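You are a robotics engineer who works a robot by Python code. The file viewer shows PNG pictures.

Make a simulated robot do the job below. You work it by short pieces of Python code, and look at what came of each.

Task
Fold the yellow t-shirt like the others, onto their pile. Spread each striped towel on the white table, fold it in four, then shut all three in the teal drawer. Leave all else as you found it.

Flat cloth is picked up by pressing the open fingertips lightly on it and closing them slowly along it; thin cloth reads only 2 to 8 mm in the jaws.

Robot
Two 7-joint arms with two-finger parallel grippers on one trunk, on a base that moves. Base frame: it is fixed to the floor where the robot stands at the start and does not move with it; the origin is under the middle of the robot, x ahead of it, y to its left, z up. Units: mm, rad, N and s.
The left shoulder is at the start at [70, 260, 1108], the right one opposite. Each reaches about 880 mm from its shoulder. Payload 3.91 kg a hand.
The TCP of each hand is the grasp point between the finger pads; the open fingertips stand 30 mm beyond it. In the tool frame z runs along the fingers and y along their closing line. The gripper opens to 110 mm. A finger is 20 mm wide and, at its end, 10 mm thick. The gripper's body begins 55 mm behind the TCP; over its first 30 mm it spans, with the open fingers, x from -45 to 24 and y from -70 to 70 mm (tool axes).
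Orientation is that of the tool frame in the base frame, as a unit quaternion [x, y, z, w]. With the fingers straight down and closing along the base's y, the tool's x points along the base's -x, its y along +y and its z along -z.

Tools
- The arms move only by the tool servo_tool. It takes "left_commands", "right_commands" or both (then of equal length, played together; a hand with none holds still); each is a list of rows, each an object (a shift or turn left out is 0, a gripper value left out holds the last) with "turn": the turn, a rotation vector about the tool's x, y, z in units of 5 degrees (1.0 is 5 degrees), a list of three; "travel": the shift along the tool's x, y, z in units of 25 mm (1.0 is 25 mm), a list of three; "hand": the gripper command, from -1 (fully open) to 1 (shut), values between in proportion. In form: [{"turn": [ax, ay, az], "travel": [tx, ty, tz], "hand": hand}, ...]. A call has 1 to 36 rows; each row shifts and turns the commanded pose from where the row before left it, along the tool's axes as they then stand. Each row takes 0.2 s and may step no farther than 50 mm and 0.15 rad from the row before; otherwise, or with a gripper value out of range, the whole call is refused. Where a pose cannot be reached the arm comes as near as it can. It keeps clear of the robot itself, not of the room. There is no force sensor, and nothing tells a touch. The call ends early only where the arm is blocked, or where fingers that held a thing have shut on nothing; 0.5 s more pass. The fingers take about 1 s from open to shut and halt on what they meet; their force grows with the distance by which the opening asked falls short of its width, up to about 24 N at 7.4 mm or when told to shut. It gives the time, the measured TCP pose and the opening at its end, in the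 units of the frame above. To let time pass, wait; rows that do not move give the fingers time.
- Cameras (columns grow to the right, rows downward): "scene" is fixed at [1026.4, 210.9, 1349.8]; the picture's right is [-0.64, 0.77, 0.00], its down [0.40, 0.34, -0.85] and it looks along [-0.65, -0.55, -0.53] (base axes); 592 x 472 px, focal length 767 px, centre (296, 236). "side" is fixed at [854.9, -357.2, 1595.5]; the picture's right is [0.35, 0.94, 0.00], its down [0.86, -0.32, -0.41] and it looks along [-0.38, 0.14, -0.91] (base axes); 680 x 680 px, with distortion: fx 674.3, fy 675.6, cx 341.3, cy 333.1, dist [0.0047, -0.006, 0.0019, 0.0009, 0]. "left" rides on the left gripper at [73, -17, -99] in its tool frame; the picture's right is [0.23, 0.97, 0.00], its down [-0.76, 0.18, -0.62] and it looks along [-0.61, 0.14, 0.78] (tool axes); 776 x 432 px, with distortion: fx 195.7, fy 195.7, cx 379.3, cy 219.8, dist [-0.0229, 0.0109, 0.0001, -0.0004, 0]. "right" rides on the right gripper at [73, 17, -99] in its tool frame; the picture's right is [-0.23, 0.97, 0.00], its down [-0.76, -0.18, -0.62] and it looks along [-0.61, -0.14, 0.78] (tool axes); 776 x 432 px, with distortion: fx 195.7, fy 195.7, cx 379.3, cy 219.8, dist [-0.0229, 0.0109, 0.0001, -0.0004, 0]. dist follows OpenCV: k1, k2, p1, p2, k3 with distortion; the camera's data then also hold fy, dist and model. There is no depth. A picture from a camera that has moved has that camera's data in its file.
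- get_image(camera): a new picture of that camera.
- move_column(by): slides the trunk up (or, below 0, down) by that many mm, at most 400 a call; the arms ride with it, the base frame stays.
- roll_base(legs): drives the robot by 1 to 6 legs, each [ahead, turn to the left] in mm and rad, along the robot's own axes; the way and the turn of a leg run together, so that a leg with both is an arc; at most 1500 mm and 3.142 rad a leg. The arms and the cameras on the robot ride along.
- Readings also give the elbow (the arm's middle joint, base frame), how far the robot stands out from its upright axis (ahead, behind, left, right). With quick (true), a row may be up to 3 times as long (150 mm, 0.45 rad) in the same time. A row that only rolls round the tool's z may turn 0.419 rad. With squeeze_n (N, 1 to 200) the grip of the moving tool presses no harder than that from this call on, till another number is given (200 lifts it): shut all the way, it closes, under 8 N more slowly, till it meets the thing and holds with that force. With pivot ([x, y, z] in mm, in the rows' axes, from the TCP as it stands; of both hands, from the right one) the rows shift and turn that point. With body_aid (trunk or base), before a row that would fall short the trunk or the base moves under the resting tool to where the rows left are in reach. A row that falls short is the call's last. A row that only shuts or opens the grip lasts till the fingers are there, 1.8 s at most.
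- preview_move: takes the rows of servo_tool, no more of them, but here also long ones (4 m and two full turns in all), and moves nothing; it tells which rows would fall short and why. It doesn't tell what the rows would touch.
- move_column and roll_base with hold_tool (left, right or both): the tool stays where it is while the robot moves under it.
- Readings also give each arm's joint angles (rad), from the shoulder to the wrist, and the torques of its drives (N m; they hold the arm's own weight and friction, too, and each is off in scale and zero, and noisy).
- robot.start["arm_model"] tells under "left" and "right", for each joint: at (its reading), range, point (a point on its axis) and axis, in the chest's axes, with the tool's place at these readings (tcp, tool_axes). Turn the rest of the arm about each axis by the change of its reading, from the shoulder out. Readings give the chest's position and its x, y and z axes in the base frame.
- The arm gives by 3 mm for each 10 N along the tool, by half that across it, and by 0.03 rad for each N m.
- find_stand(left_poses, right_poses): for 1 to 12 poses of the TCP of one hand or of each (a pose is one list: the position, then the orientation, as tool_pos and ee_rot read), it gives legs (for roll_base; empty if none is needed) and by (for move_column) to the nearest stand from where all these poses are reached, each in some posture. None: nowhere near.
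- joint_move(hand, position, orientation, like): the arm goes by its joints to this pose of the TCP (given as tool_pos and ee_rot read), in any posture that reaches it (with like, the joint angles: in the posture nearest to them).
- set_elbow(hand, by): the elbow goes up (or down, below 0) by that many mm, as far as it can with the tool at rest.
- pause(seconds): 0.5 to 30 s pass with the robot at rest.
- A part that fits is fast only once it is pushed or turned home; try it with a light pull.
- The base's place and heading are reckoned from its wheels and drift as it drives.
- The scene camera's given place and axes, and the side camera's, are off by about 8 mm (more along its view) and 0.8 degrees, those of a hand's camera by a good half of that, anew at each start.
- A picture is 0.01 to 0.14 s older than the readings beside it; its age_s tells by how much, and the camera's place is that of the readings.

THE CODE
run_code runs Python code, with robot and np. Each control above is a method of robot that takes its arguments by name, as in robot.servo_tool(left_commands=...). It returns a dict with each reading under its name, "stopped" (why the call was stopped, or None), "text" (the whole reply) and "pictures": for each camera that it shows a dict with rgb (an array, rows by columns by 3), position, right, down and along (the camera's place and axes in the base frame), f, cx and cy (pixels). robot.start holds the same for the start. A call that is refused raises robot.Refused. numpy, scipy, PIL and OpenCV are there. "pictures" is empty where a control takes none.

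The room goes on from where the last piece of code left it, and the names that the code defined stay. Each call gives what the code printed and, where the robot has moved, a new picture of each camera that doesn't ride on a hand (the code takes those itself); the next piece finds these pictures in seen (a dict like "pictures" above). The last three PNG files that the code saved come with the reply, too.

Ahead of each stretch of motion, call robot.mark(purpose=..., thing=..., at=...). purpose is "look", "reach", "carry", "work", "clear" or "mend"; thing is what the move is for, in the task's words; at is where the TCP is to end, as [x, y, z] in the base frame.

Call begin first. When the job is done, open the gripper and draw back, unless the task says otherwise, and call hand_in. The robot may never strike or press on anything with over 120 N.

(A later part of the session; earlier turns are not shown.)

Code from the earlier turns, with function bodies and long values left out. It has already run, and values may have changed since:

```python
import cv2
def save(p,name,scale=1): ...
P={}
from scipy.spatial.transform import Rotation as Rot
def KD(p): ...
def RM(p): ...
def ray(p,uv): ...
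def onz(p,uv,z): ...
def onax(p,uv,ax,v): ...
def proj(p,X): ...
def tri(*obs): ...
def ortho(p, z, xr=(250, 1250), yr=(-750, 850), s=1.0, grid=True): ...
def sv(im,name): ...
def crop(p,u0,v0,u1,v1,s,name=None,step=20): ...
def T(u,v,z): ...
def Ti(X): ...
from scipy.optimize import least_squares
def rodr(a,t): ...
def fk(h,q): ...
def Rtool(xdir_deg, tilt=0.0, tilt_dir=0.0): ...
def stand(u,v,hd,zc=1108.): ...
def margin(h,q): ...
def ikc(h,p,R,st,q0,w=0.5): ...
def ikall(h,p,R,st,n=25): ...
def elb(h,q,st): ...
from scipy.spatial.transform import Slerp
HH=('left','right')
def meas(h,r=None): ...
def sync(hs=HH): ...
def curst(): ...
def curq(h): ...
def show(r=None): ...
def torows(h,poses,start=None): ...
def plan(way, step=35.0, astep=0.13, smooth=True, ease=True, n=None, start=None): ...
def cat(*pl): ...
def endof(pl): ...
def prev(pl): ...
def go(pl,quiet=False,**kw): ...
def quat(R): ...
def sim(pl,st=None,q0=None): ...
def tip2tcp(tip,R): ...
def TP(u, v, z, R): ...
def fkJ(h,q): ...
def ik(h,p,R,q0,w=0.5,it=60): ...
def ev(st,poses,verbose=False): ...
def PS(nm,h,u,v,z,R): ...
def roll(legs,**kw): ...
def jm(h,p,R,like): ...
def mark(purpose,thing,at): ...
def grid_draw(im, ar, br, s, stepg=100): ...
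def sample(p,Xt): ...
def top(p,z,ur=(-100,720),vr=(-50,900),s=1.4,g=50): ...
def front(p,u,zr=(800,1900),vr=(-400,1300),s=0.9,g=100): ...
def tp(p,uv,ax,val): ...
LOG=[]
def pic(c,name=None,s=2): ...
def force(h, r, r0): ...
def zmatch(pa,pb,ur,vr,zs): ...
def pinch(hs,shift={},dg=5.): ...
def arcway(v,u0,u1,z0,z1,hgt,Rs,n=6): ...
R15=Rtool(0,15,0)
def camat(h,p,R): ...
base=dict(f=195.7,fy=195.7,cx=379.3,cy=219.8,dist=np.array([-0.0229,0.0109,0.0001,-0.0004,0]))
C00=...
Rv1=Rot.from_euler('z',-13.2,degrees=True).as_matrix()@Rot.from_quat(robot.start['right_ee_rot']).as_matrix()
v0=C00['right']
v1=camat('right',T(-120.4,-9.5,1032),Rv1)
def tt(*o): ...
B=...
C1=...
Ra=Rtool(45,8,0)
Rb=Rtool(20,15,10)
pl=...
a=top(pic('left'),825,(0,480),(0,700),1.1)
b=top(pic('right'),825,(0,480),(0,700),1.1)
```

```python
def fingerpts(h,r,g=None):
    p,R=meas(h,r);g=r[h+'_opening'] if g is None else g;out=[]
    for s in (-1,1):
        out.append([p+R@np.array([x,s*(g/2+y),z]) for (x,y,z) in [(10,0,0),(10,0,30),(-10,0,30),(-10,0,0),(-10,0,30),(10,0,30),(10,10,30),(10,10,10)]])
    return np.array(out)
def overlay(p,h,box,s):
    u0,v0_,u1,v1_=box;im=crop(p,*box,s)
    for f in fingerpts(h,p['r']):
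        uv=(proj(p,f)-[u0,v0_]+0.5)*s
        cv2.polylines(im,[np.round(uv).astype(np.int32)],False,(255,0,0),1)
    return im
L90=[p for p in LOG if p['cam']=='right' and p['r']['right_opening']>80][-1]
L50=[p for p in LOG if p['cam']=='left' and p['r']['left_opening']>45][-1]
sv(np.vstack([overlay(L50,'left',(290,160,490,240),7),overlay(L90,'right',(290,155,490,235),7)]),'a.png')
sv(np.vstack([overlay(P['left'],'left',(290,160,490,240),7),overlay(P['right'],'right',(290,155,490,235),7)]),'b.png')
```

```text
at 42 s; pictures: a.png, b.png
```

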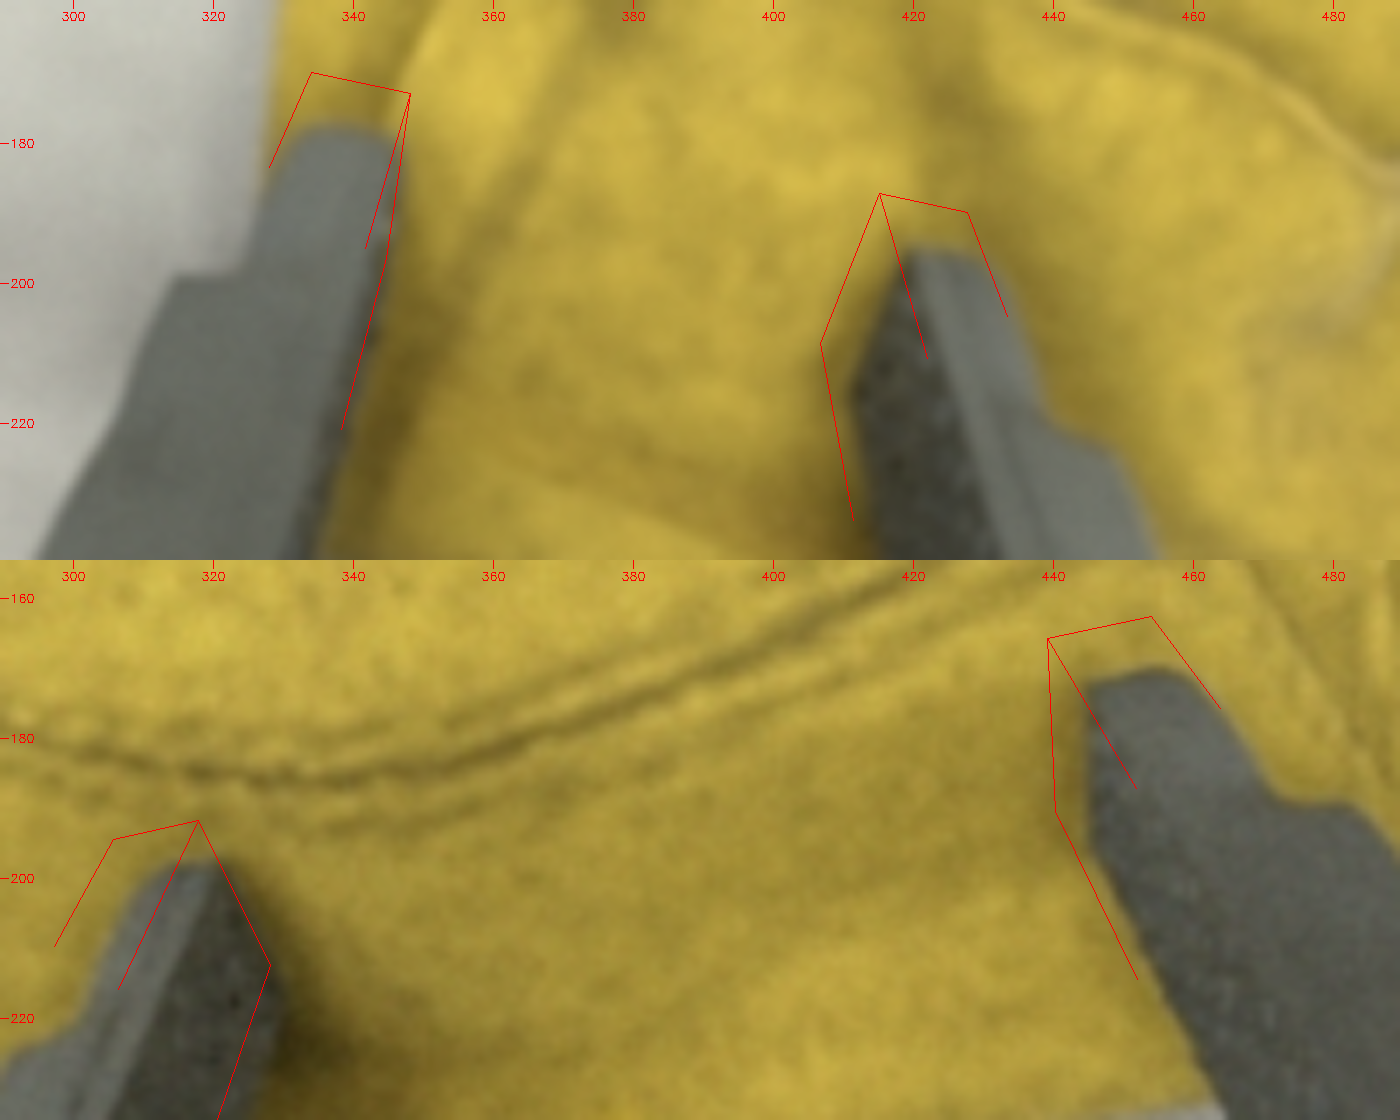

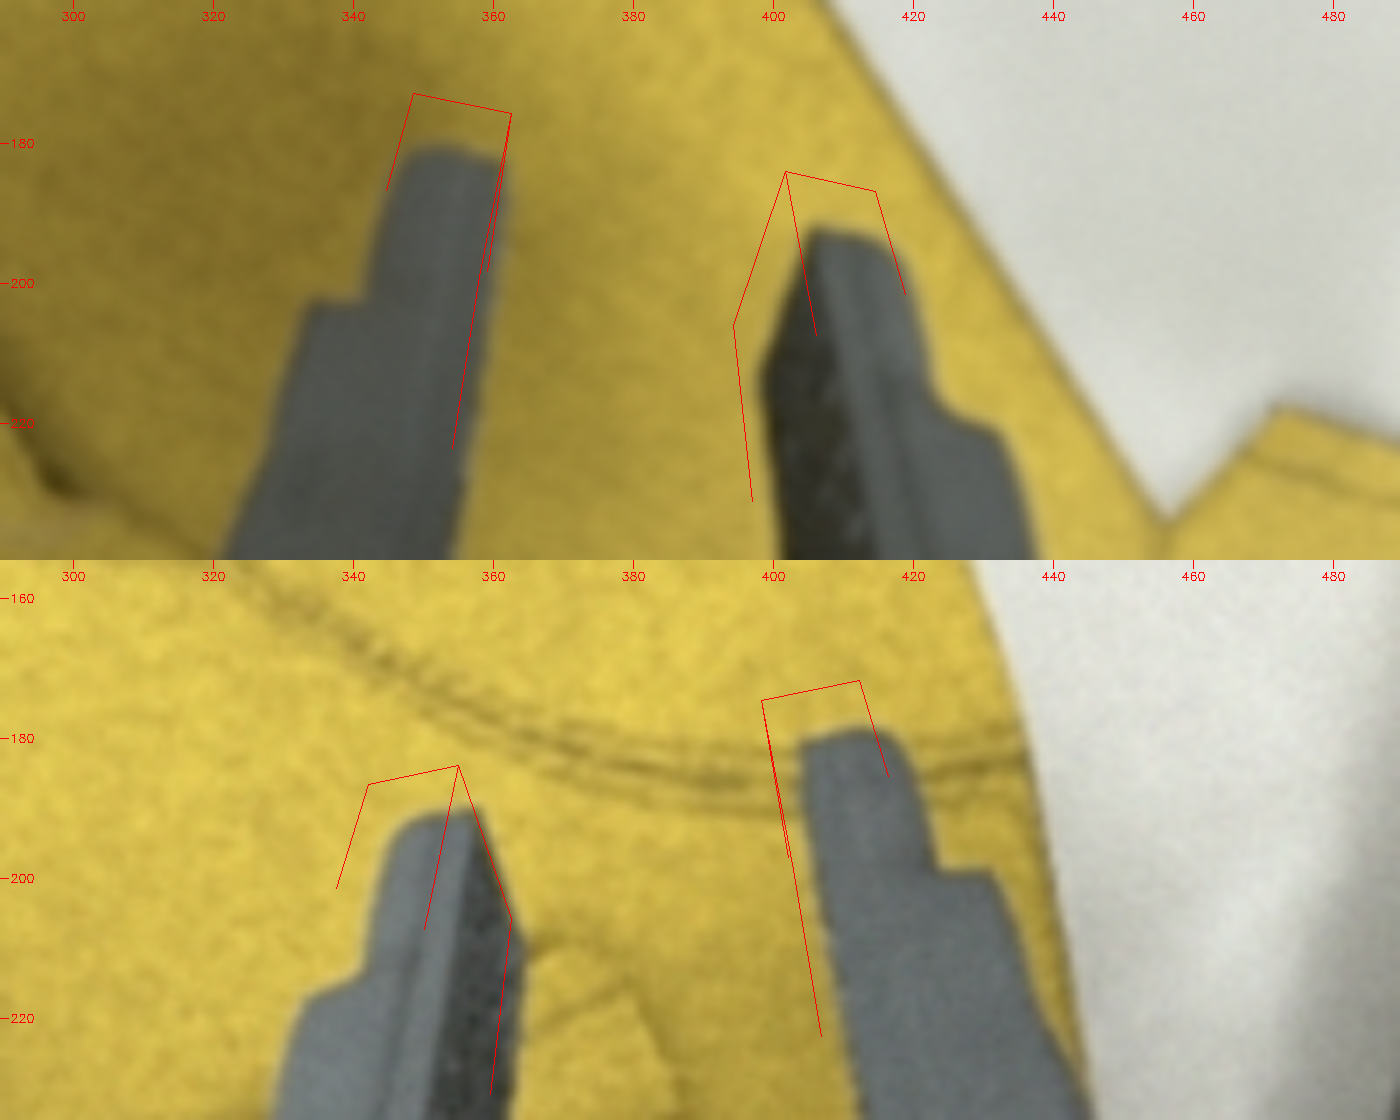

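```python
OBS={'left':[(L50,[((10,-1),(347.5,179.5)),((10,1),(418.5,194.5)),((-10,1),(411,215.5))]),(P['left'],[((10,-1),(362,182.5)),((10,1),(405.5,191.5)),((-10,1),(398,213))])],
     'right':[(L90,[((10,-1),(320.5,197)),((10,1),(445,172)),((-10,-1),(330.5,218)),((-10,1),(445,194))]),(P['right'],[((10,-1),(357.8,190)),((10,1),(404,180.5)),((-10,-1),(364.5,210))])]}
DC={}
TIPZ=27.
for h in HH:
    def f(d):
        out=[]
        for p,obs in OBS[h]:
            tp_,R=meas(h,p['r']);g=p['r'][h+'_opening'];q=dict(p);q['position']=p['position']+R@d
            for (x,s),uv in obs: out+=list(proj(q,tp_+R@np.array([x,s*g/2,TIPZ]))-uv)
        return np.r_[out,d/8]
    s=least_squares(f,np.zeros(3));DC[h]=s.x;print(h,s.x.round(1),np.abs(s.fun[:-3]).max().round(1))
def fix(p):
    if p.get('fixed') or p['cam'] not in HH: return p
    p['position']=p['position']+meas(p['cam'],p['r'])[1]@DC[p['cam']];p['fixed']=True;return p
for p in LOG: fix(p)
_pic2=pic
def pic(c,name=None,s=2): return fix(_pic2(c,name,s))
zs=np.arange(818,836,1.);print(zs)
la=[p for p in LOG if p['cam']=='left'];ra=[p for p in LOG if p['cam']=='right']
print(zmatch(la[0],la[1],(155,195),(380,570),zs));print(zmatch(ra[0],ra[1],(95,135),(110,330),zs))
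RbL=Rtool(90,0,0);RbR=Rtool(30,12,30)
mark('reach','yellow t-shirt',TP(398,208,822,RbR))
pl=plan({'left':[(TP(312,525,900,Rtool(75,3,0)),Rtool(75,3,0),30),(TP(318,540,850,RbL),RbL,30)],'right':[(TP(370,200,900,RbR),RbR,32),(TP(396,208,850,RbR),RbR,32)]},step=35,astep=0.145)
if prev(pl): go(pl)
a=top(pic('left'),825,(230,430),(420,620),4,25);b=top(pic('right'),825,(280,480),(110,310),4,25)
sv(np.hstack([a,b]),'a.png')
```

```text
left [-1.  -1.1  8.3] 1.2
right [ 2.2 -2.4  2.1] 1.7
[818. 819. 820. 821. 822. 823. 824. 825. 826. 827. 828. 829. 830. 831. 832. 833. 834. 835.]
[0.81 0.83 0.86 0.88 0.9  0.92 0.93 0.94 0.95 0.95 0.94 0.92 0.9  0.88 0.85 0.82 0.79 0.75]
[0.84 0.87 0.89 0.9  0.92 0.92 0.93 0.93 0.92 0.91 0.9  0.89 0.87 0.85 0.83 0.81 0.8  0.78]
preview 7 rows: every row is in reach
left T [317.4 539.7 881.6] err [-0.6 -0.3  1.6] rot 0.3 open 29.2 q [1.87, 0.33, -2.04, 1.36, -1.26, 0.35, 1.17] elb [ 157.  711. 1201.] tq [22.39, -1.92, 7.36, -2.28, 0.03, -0.24, -0.05]
right T [389.2 204.6 882.7] err [-1.4 -0.2  1.3] rot 0.2 open 32.2 q [1.79, -0.04, -2.31, 0.72, -0.95, 0.65, -1.27] elb [  91.  138. 1169.] tq [27.38, 0.38, 2.22, -4.99, 0.55, -0.18, 0.05]
t 44.2 base [-315.3  419.4] -8.4 chest z 1107.8
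at 44 s; pictures: scene, side, a.png
```

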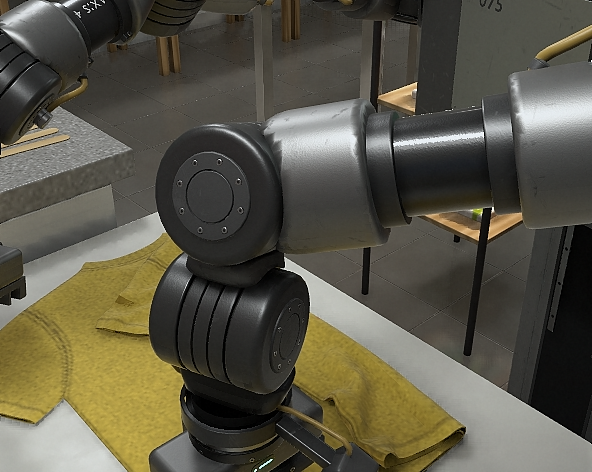

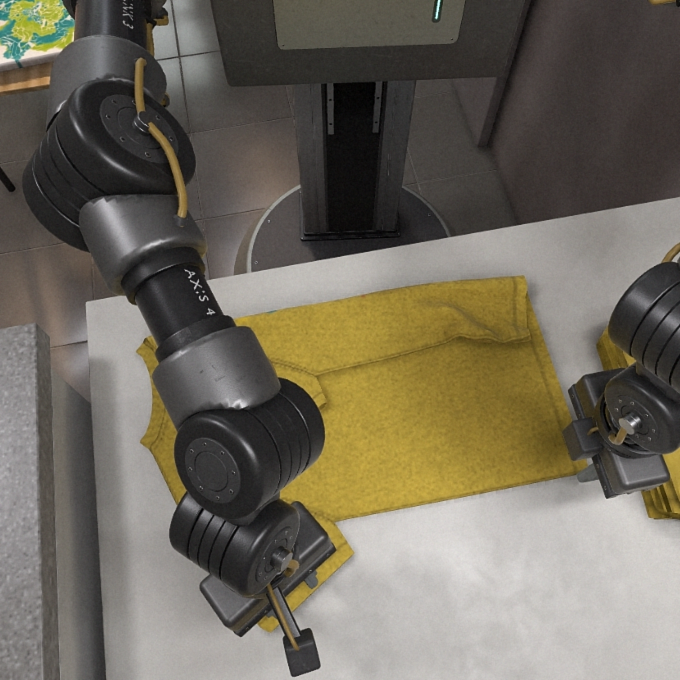

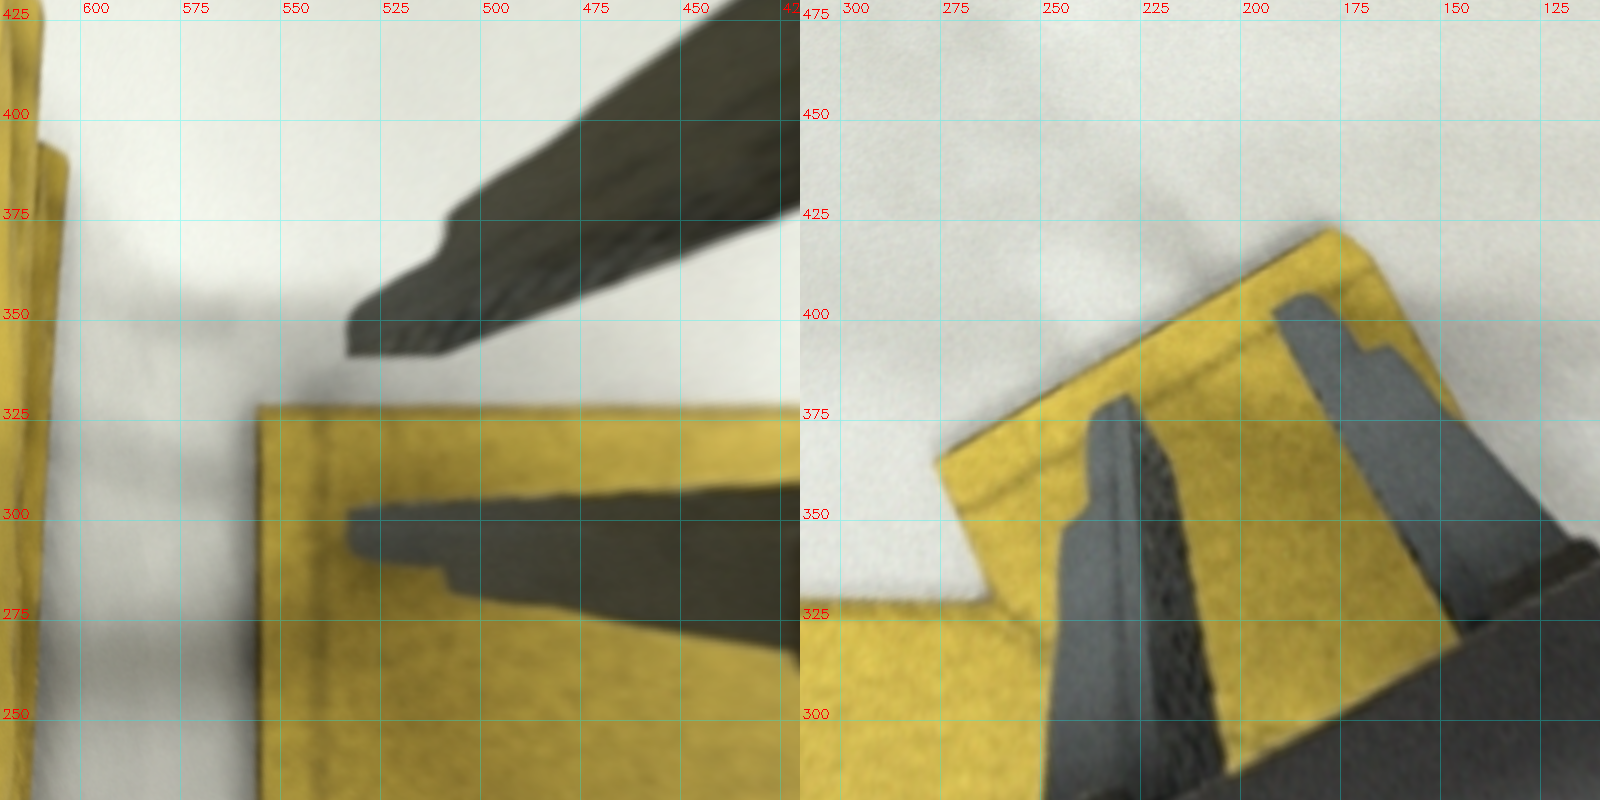

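```python
sync()
mark('reach','yellow t-shirt',TP(399.5,214.5,818.5,RbR))
go(plan({'left':[(TP(317.5,543,830,RbL),RbL,30),(TP(317.5,543,818.5,RbL),RbL,30)],'right':[(TP(399.5,214.5,830,RbR),RbR,32),(TP(399.5,214.5,818.5,RbR),RbR,32)]},step=14))
mark('work','yellow t-shirt',TP(399.5,214.5,818.5,RbR))
go(pinch(HH,{'left':(-12,0,0)},dg=4))
sv(np.vstack([crop(pic('left'),280,120,500,280,4),crop(pic('right'),280,120,500,280,4)]),'a.png')
```

```text
left T [317.1 543.3 852.1] err [-0.4  0.3  3.6] rot 0.3 open 28.8 q [1.81, 0.33, -2.05, 1.35, -1.22, 0.3, 1.16] elb [ 162.  713. 1181.] tq [18.32, -1.84, 4.97, -0.34, -0.07, -0.12, -0.1]
right T [394.  211.7 853.4] err [-0.1  0.3  3.5] rot 0.5 open 32.2 q [1.72, -0.08, -2.34, 0.64, -0.9, 0.65, -1.26] elb [  95.  150. 1144.] tq [23.61, 0.33, 1.77, -3.05, -0.04, -0.12, 0.04]
t 45.4 base [-315.2  419.4] -8.4 chest z 1108.1
left T [306.2 543.2 852.2] err [-0.5  0.2  3.7] rot 0.5 open 2.3 q [1.83, 0.35, -2.06, 1.43, -1.2, 0.29, 1.21] elb [ 160.  720. 1186.] tq [17.7, -2.81, 4.96, -1.21, -0.21, 0.17, -0.11]
right T [393.8 211.3 853.4] err [-0.3 -0.   3.5] rot 0.3 open 5.3 q [1.72, -0.09, -2.35, 0.62, -0.91, 0.68, -1.27] elb [  95.  154. 1141.] tq [23.78, 0.16, 1.3, -3.7, 0.03, -0.38, 0.12]
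t 47.2 base [-315.2  419.4] -8.4 chest z 1106.9
at 47 s; pictures: scene, side, a.png
```

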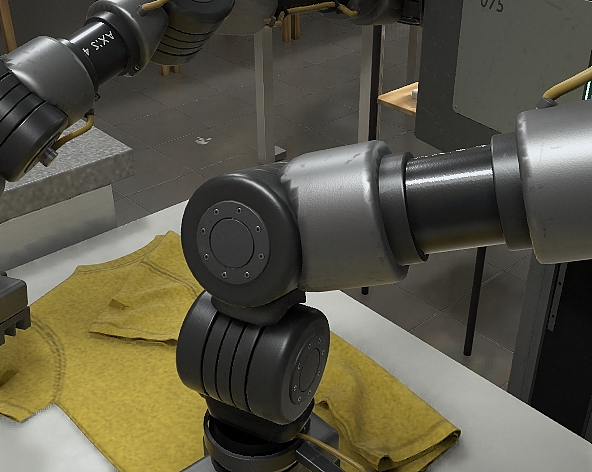

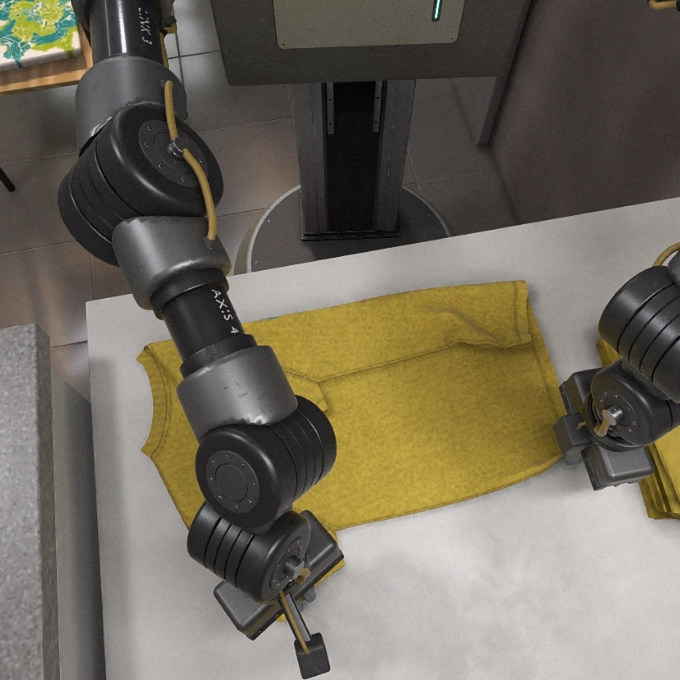

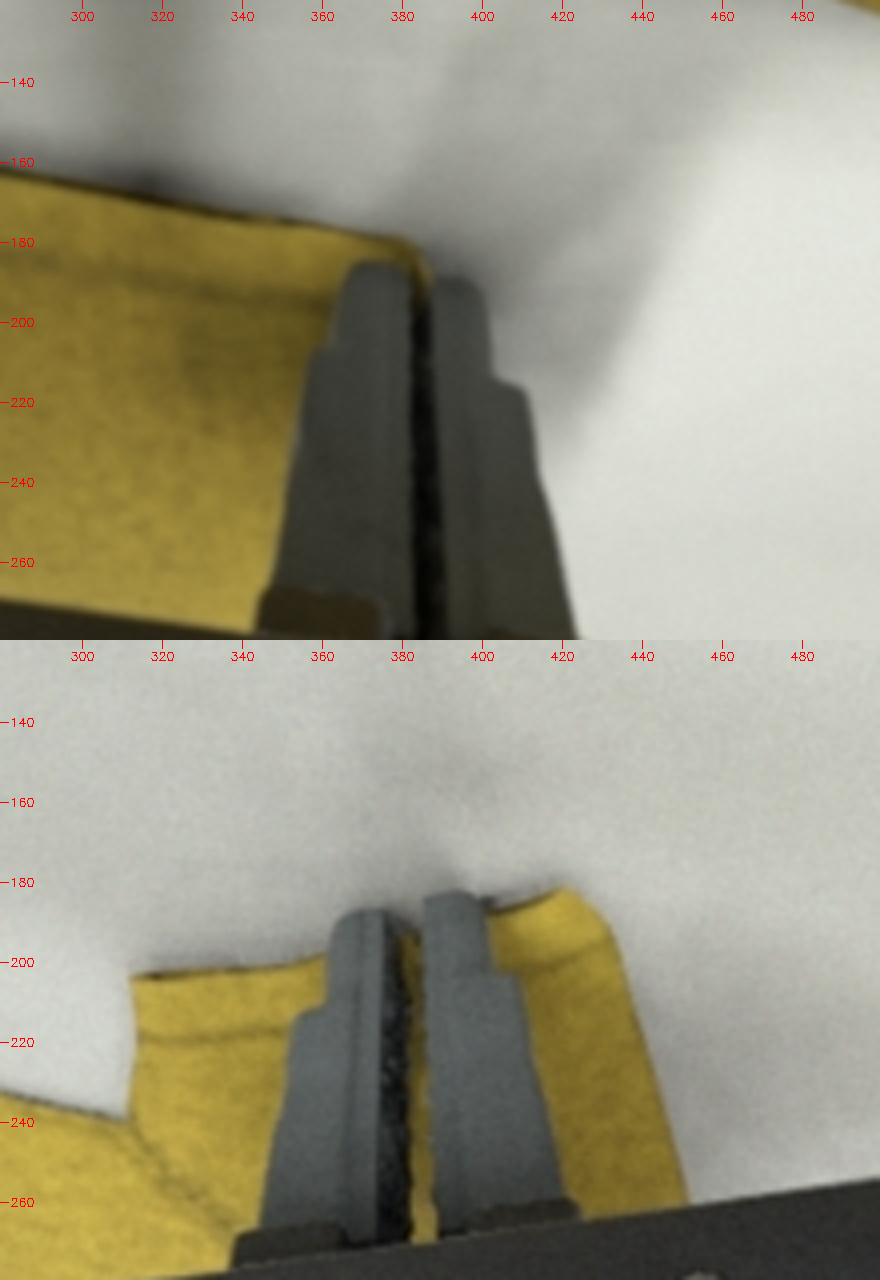

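```python
sv(top(pic('side'),828,(0,480),(0,700),2),'a.png')
a=top(P['left'],825,(230,430),(420,620),4,25);b=top(P['right'],825,(280,480),(110,310),4,25)
sv(np.hstack([a,b]),'b.png')
```

```text
at 47 s; pictures: a.png, b.png
```

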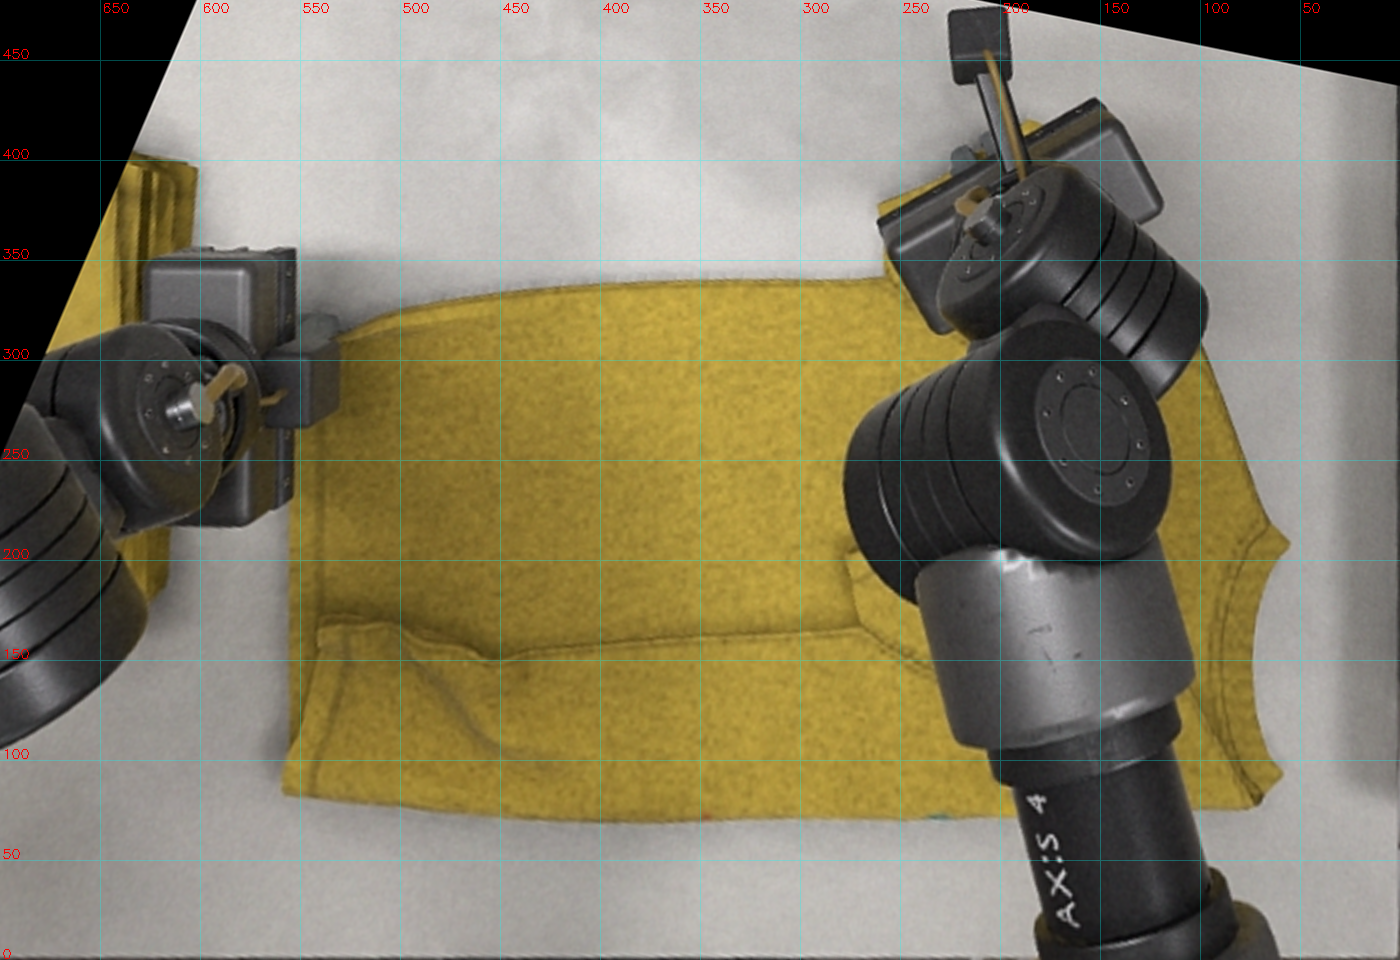

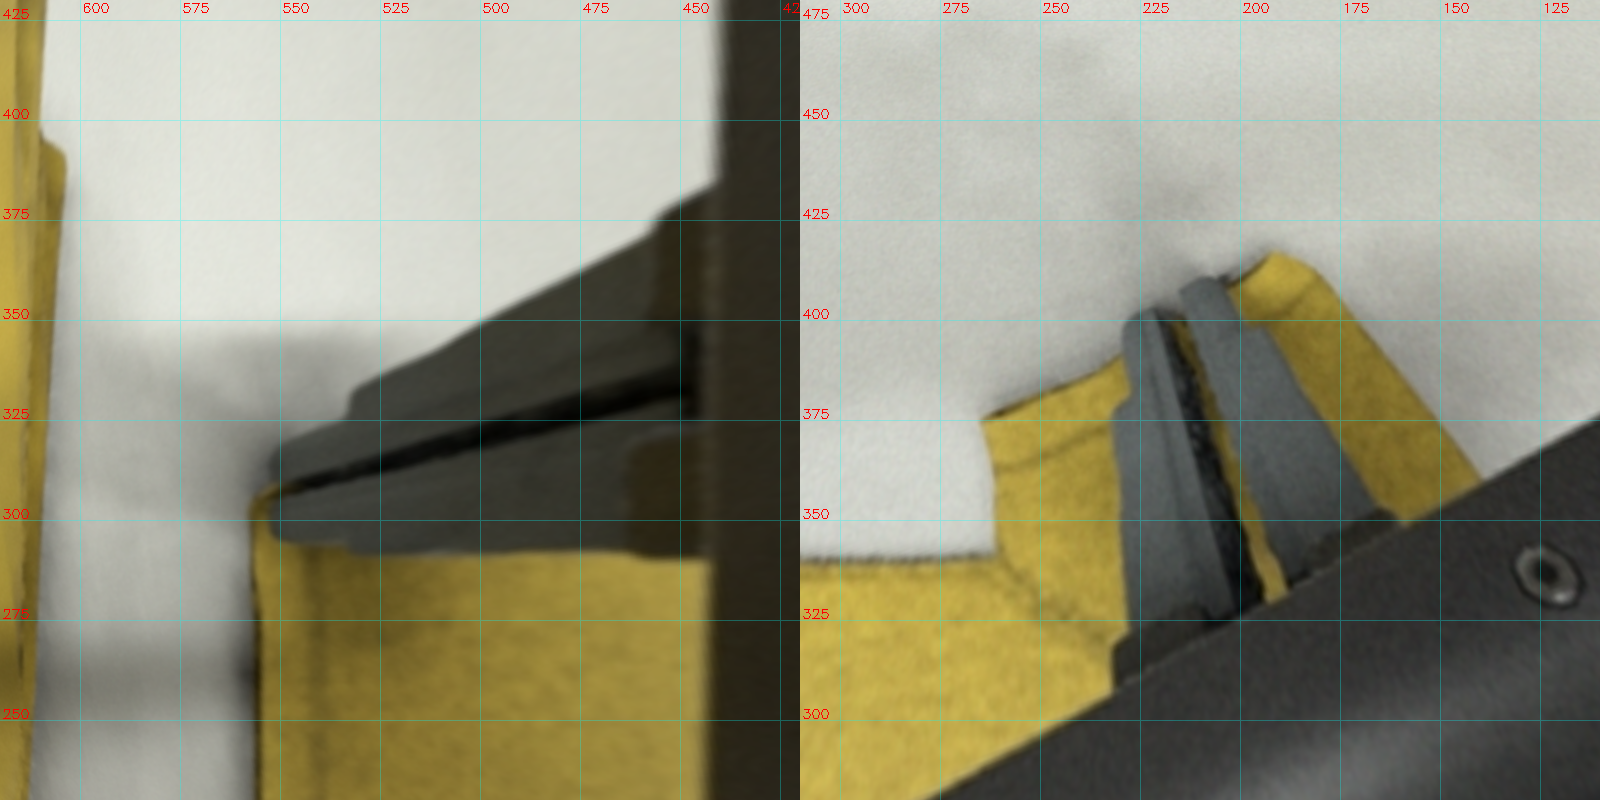

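```python
def arc2(a,b,hgt,Rs,n=6):
    W=[];a=np.array(a,float);b=np.array(b,float)
    for i in range(1,n+1):
        t=np.pi*i/n;x=a+(b-a)*(1-np.cos(t))/2;x[2]=a[2]+(b[2]-a[2])*i/n+hgt*np.sin(t)
        R=Slerp([0,1],Rot.from_matrix(Rs))(i/n).as_matrix()
        W.append((TP(*x,R),R,0))
    return W
ReL=Rtool(90,24,0);ReR=Rtool(-20,40,-10)
mark('work','yellow t-shirt',TP(160,208,846,ReR))
pl=plan({'left':arc2((306,543,822),(240,543,839),26,[RbL,ReL]),'right':arc2((399.5,214.5,822),(160,208,846),98,[RbR,ReR])},step=22)
sim(pl)
if prev(pl): go(pl)
sv(top(pic('side'),830,(0,480),(0,700),2),'a.png')
sv(np.vstack([pic('left')['rgb'],pic('right')['rgb']]),'b.png')
crop(pic('scene'),0,220,480,472,3.2,'c.png')
```

```text
left maxerr 0.0 margins [0.95 0.73 0.38 0.39 0.37 1.67 1.2 ] qend [ 1.99  0.38 -2.19  2.12 -1.09 -0.29  1.8 ] elbow range [ 134.  714. 1203.] [ 155.  748. 1247.]
right maxerr 0.0 margins [0.82 0.33 0.26 0.15 0.28 1.35 1.64] qend [ 2.05  0.03 -2.31  2.36 -1.18 -0.65  0.91] elbow range [  15.   -1. 1141.] [  93.  150. 1294.]
preview 18 rows: every row is in reach
left T [227.1 543.6 865.7] err [-0.7  0.6 -0.7] rot 0.3 open 2.3 q [1.89, 0.44, -2.02, 2.13, -1.25, -0.32, 1.79] elb [ 148.  755. 1206.] tq [18.29, -2.42, 7.36, -0.57, -0.17, -0.55, -0.18]
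right T [141.5 211.6 875.3] err [ 0.5  0.3 -0. ] rot 0.2 open 3.0 q [2.0, 0.06, -2.23, 2.37, -1.29, -0.65, 0.93] elb [  66.  103. 1249.] tq [18.79, 0.64, 3.1, -0.26, -0.98, -0.65, 0.11]
t 51.4 base [-315.3  419.4] -8.4 chest z 1107.8
at 52 s; pictures: scene, side, a.png, b.png, c.png
```

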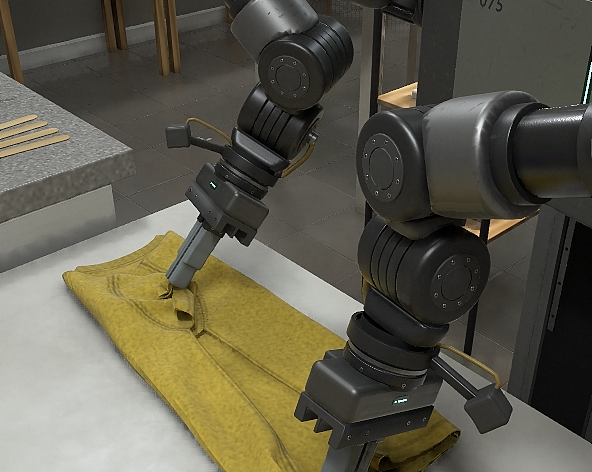

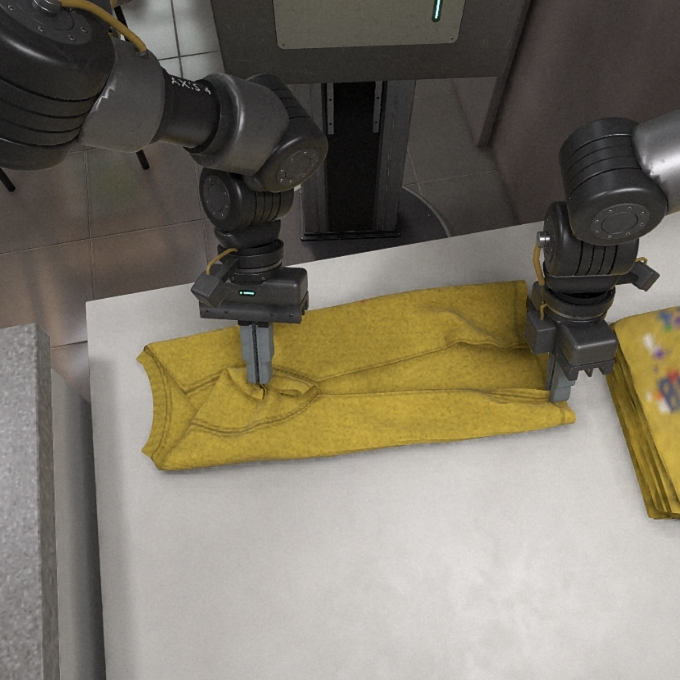

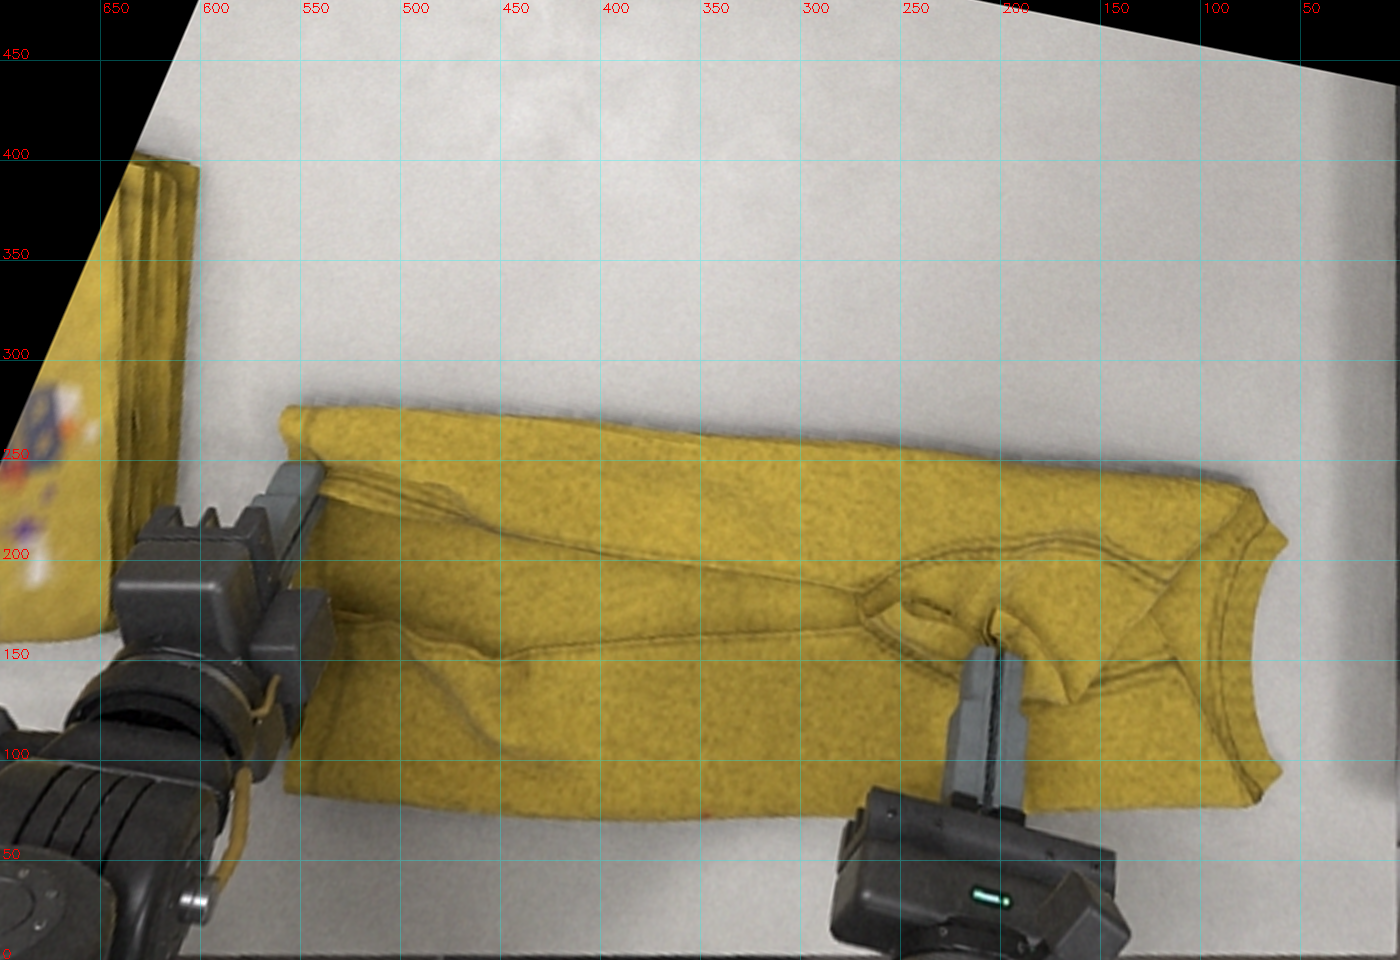

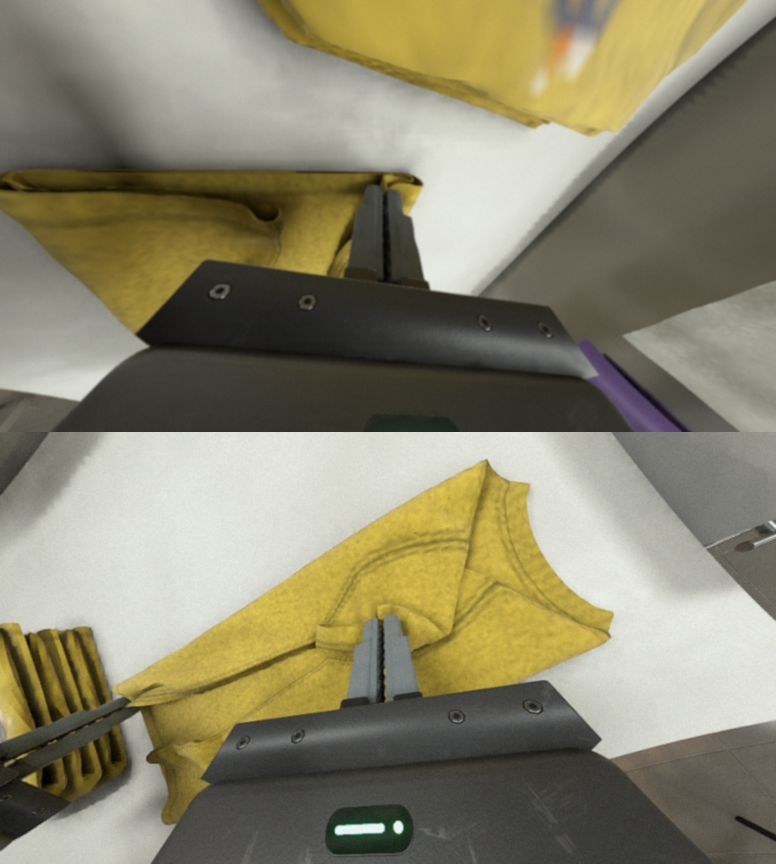

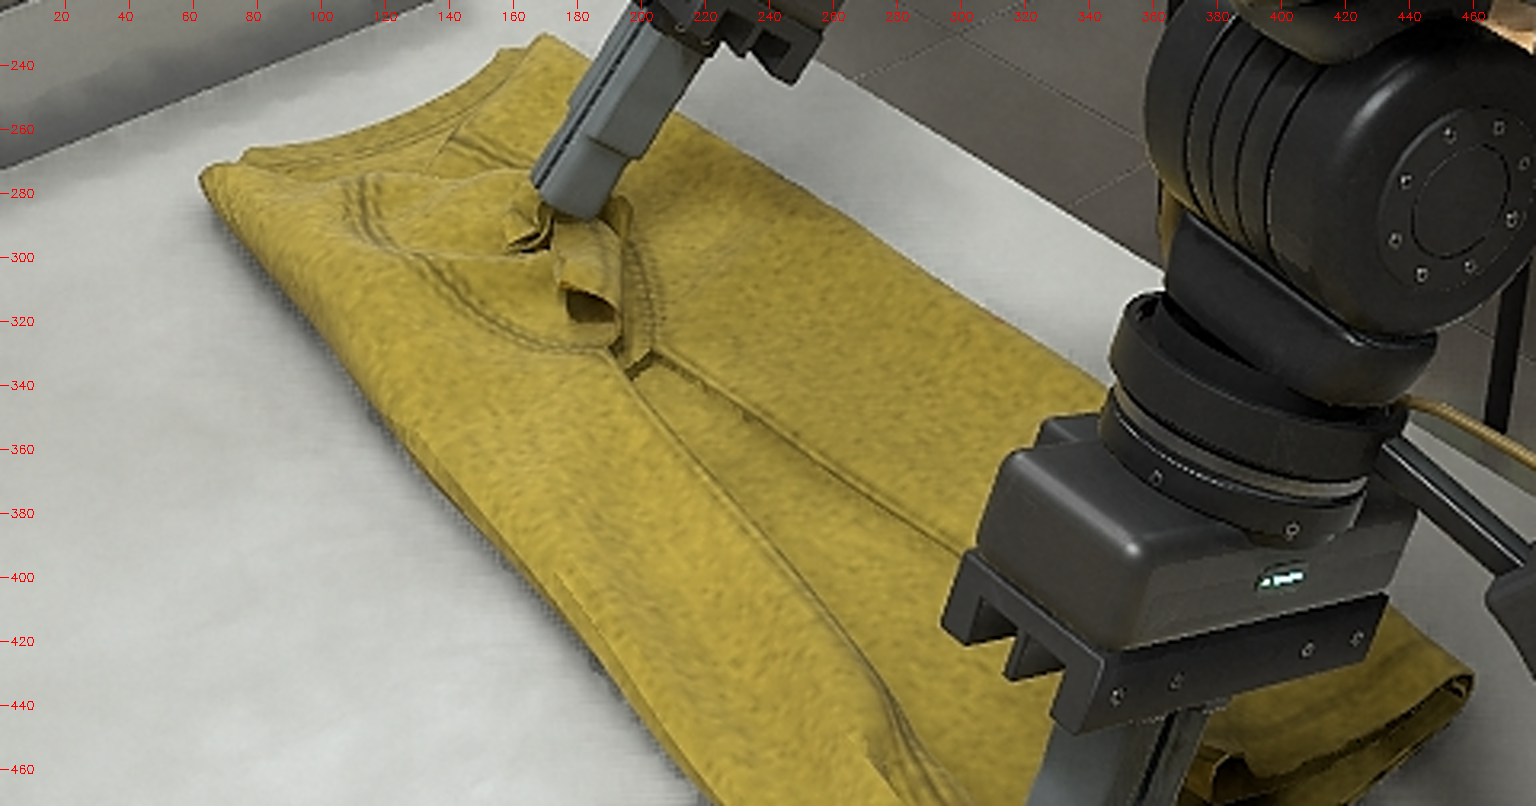

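```python
mark('mend','yellow t-shirt',TP(186,198,846,ReR))
R2=Rtool(-10,32,-5)
pl=plan({'right':[(TP(205,205,895,ReR),ReR,0),(TP(275,200,912,R2),R2,0),(TP(315,198,885,R2),R2,0)]},step=25)
pl2=plan({'right':[(TP(262,198,896,R2),R2,0),(TP(215,198,876,ReR),ReR,0),(TP(188,198,848,ReR),ReR,0)]},step=22,start=endof(pl))
pl=cat(pl,pl2)
if prev(pl): go(pl)
sv(top(pic('side'),830,(0,480),(0,700),2),'a.png')
crop(pic('scene'),0,220,480,472,3.2,'c.png')
```

```text
preview 17 rows: every row is in reach
left T [227.2 543.5 865.7] err [-0.6  0.5 -0.7] rot 0.3 open 2.3 q [1.89, 0.44, -2.02, 2.12, -1.25, -0.32, 1.79] elb [ 148.  755. 1206.] tq [18.21, -2.03, 6.94, -0.73, -0.21, -0.57, -0.09]
right T [169.5 201.  876.8] err [ 0.5 -0.3 -0.5] rot 0.1 open 3.0 q [1.98, 0.17, -2.2, 2.27, -1.24, -0.64, 0.71] elb [  61.   63. 1240.] tq [19.78, -0.76, 3.7, -1.01, -0.81, -0.76, 0.13]
t 55.3 base [-315.2  419.4] -8.4 chest z 1108.1
at 56 s; pictures: scene, side, a.png, c.png
```

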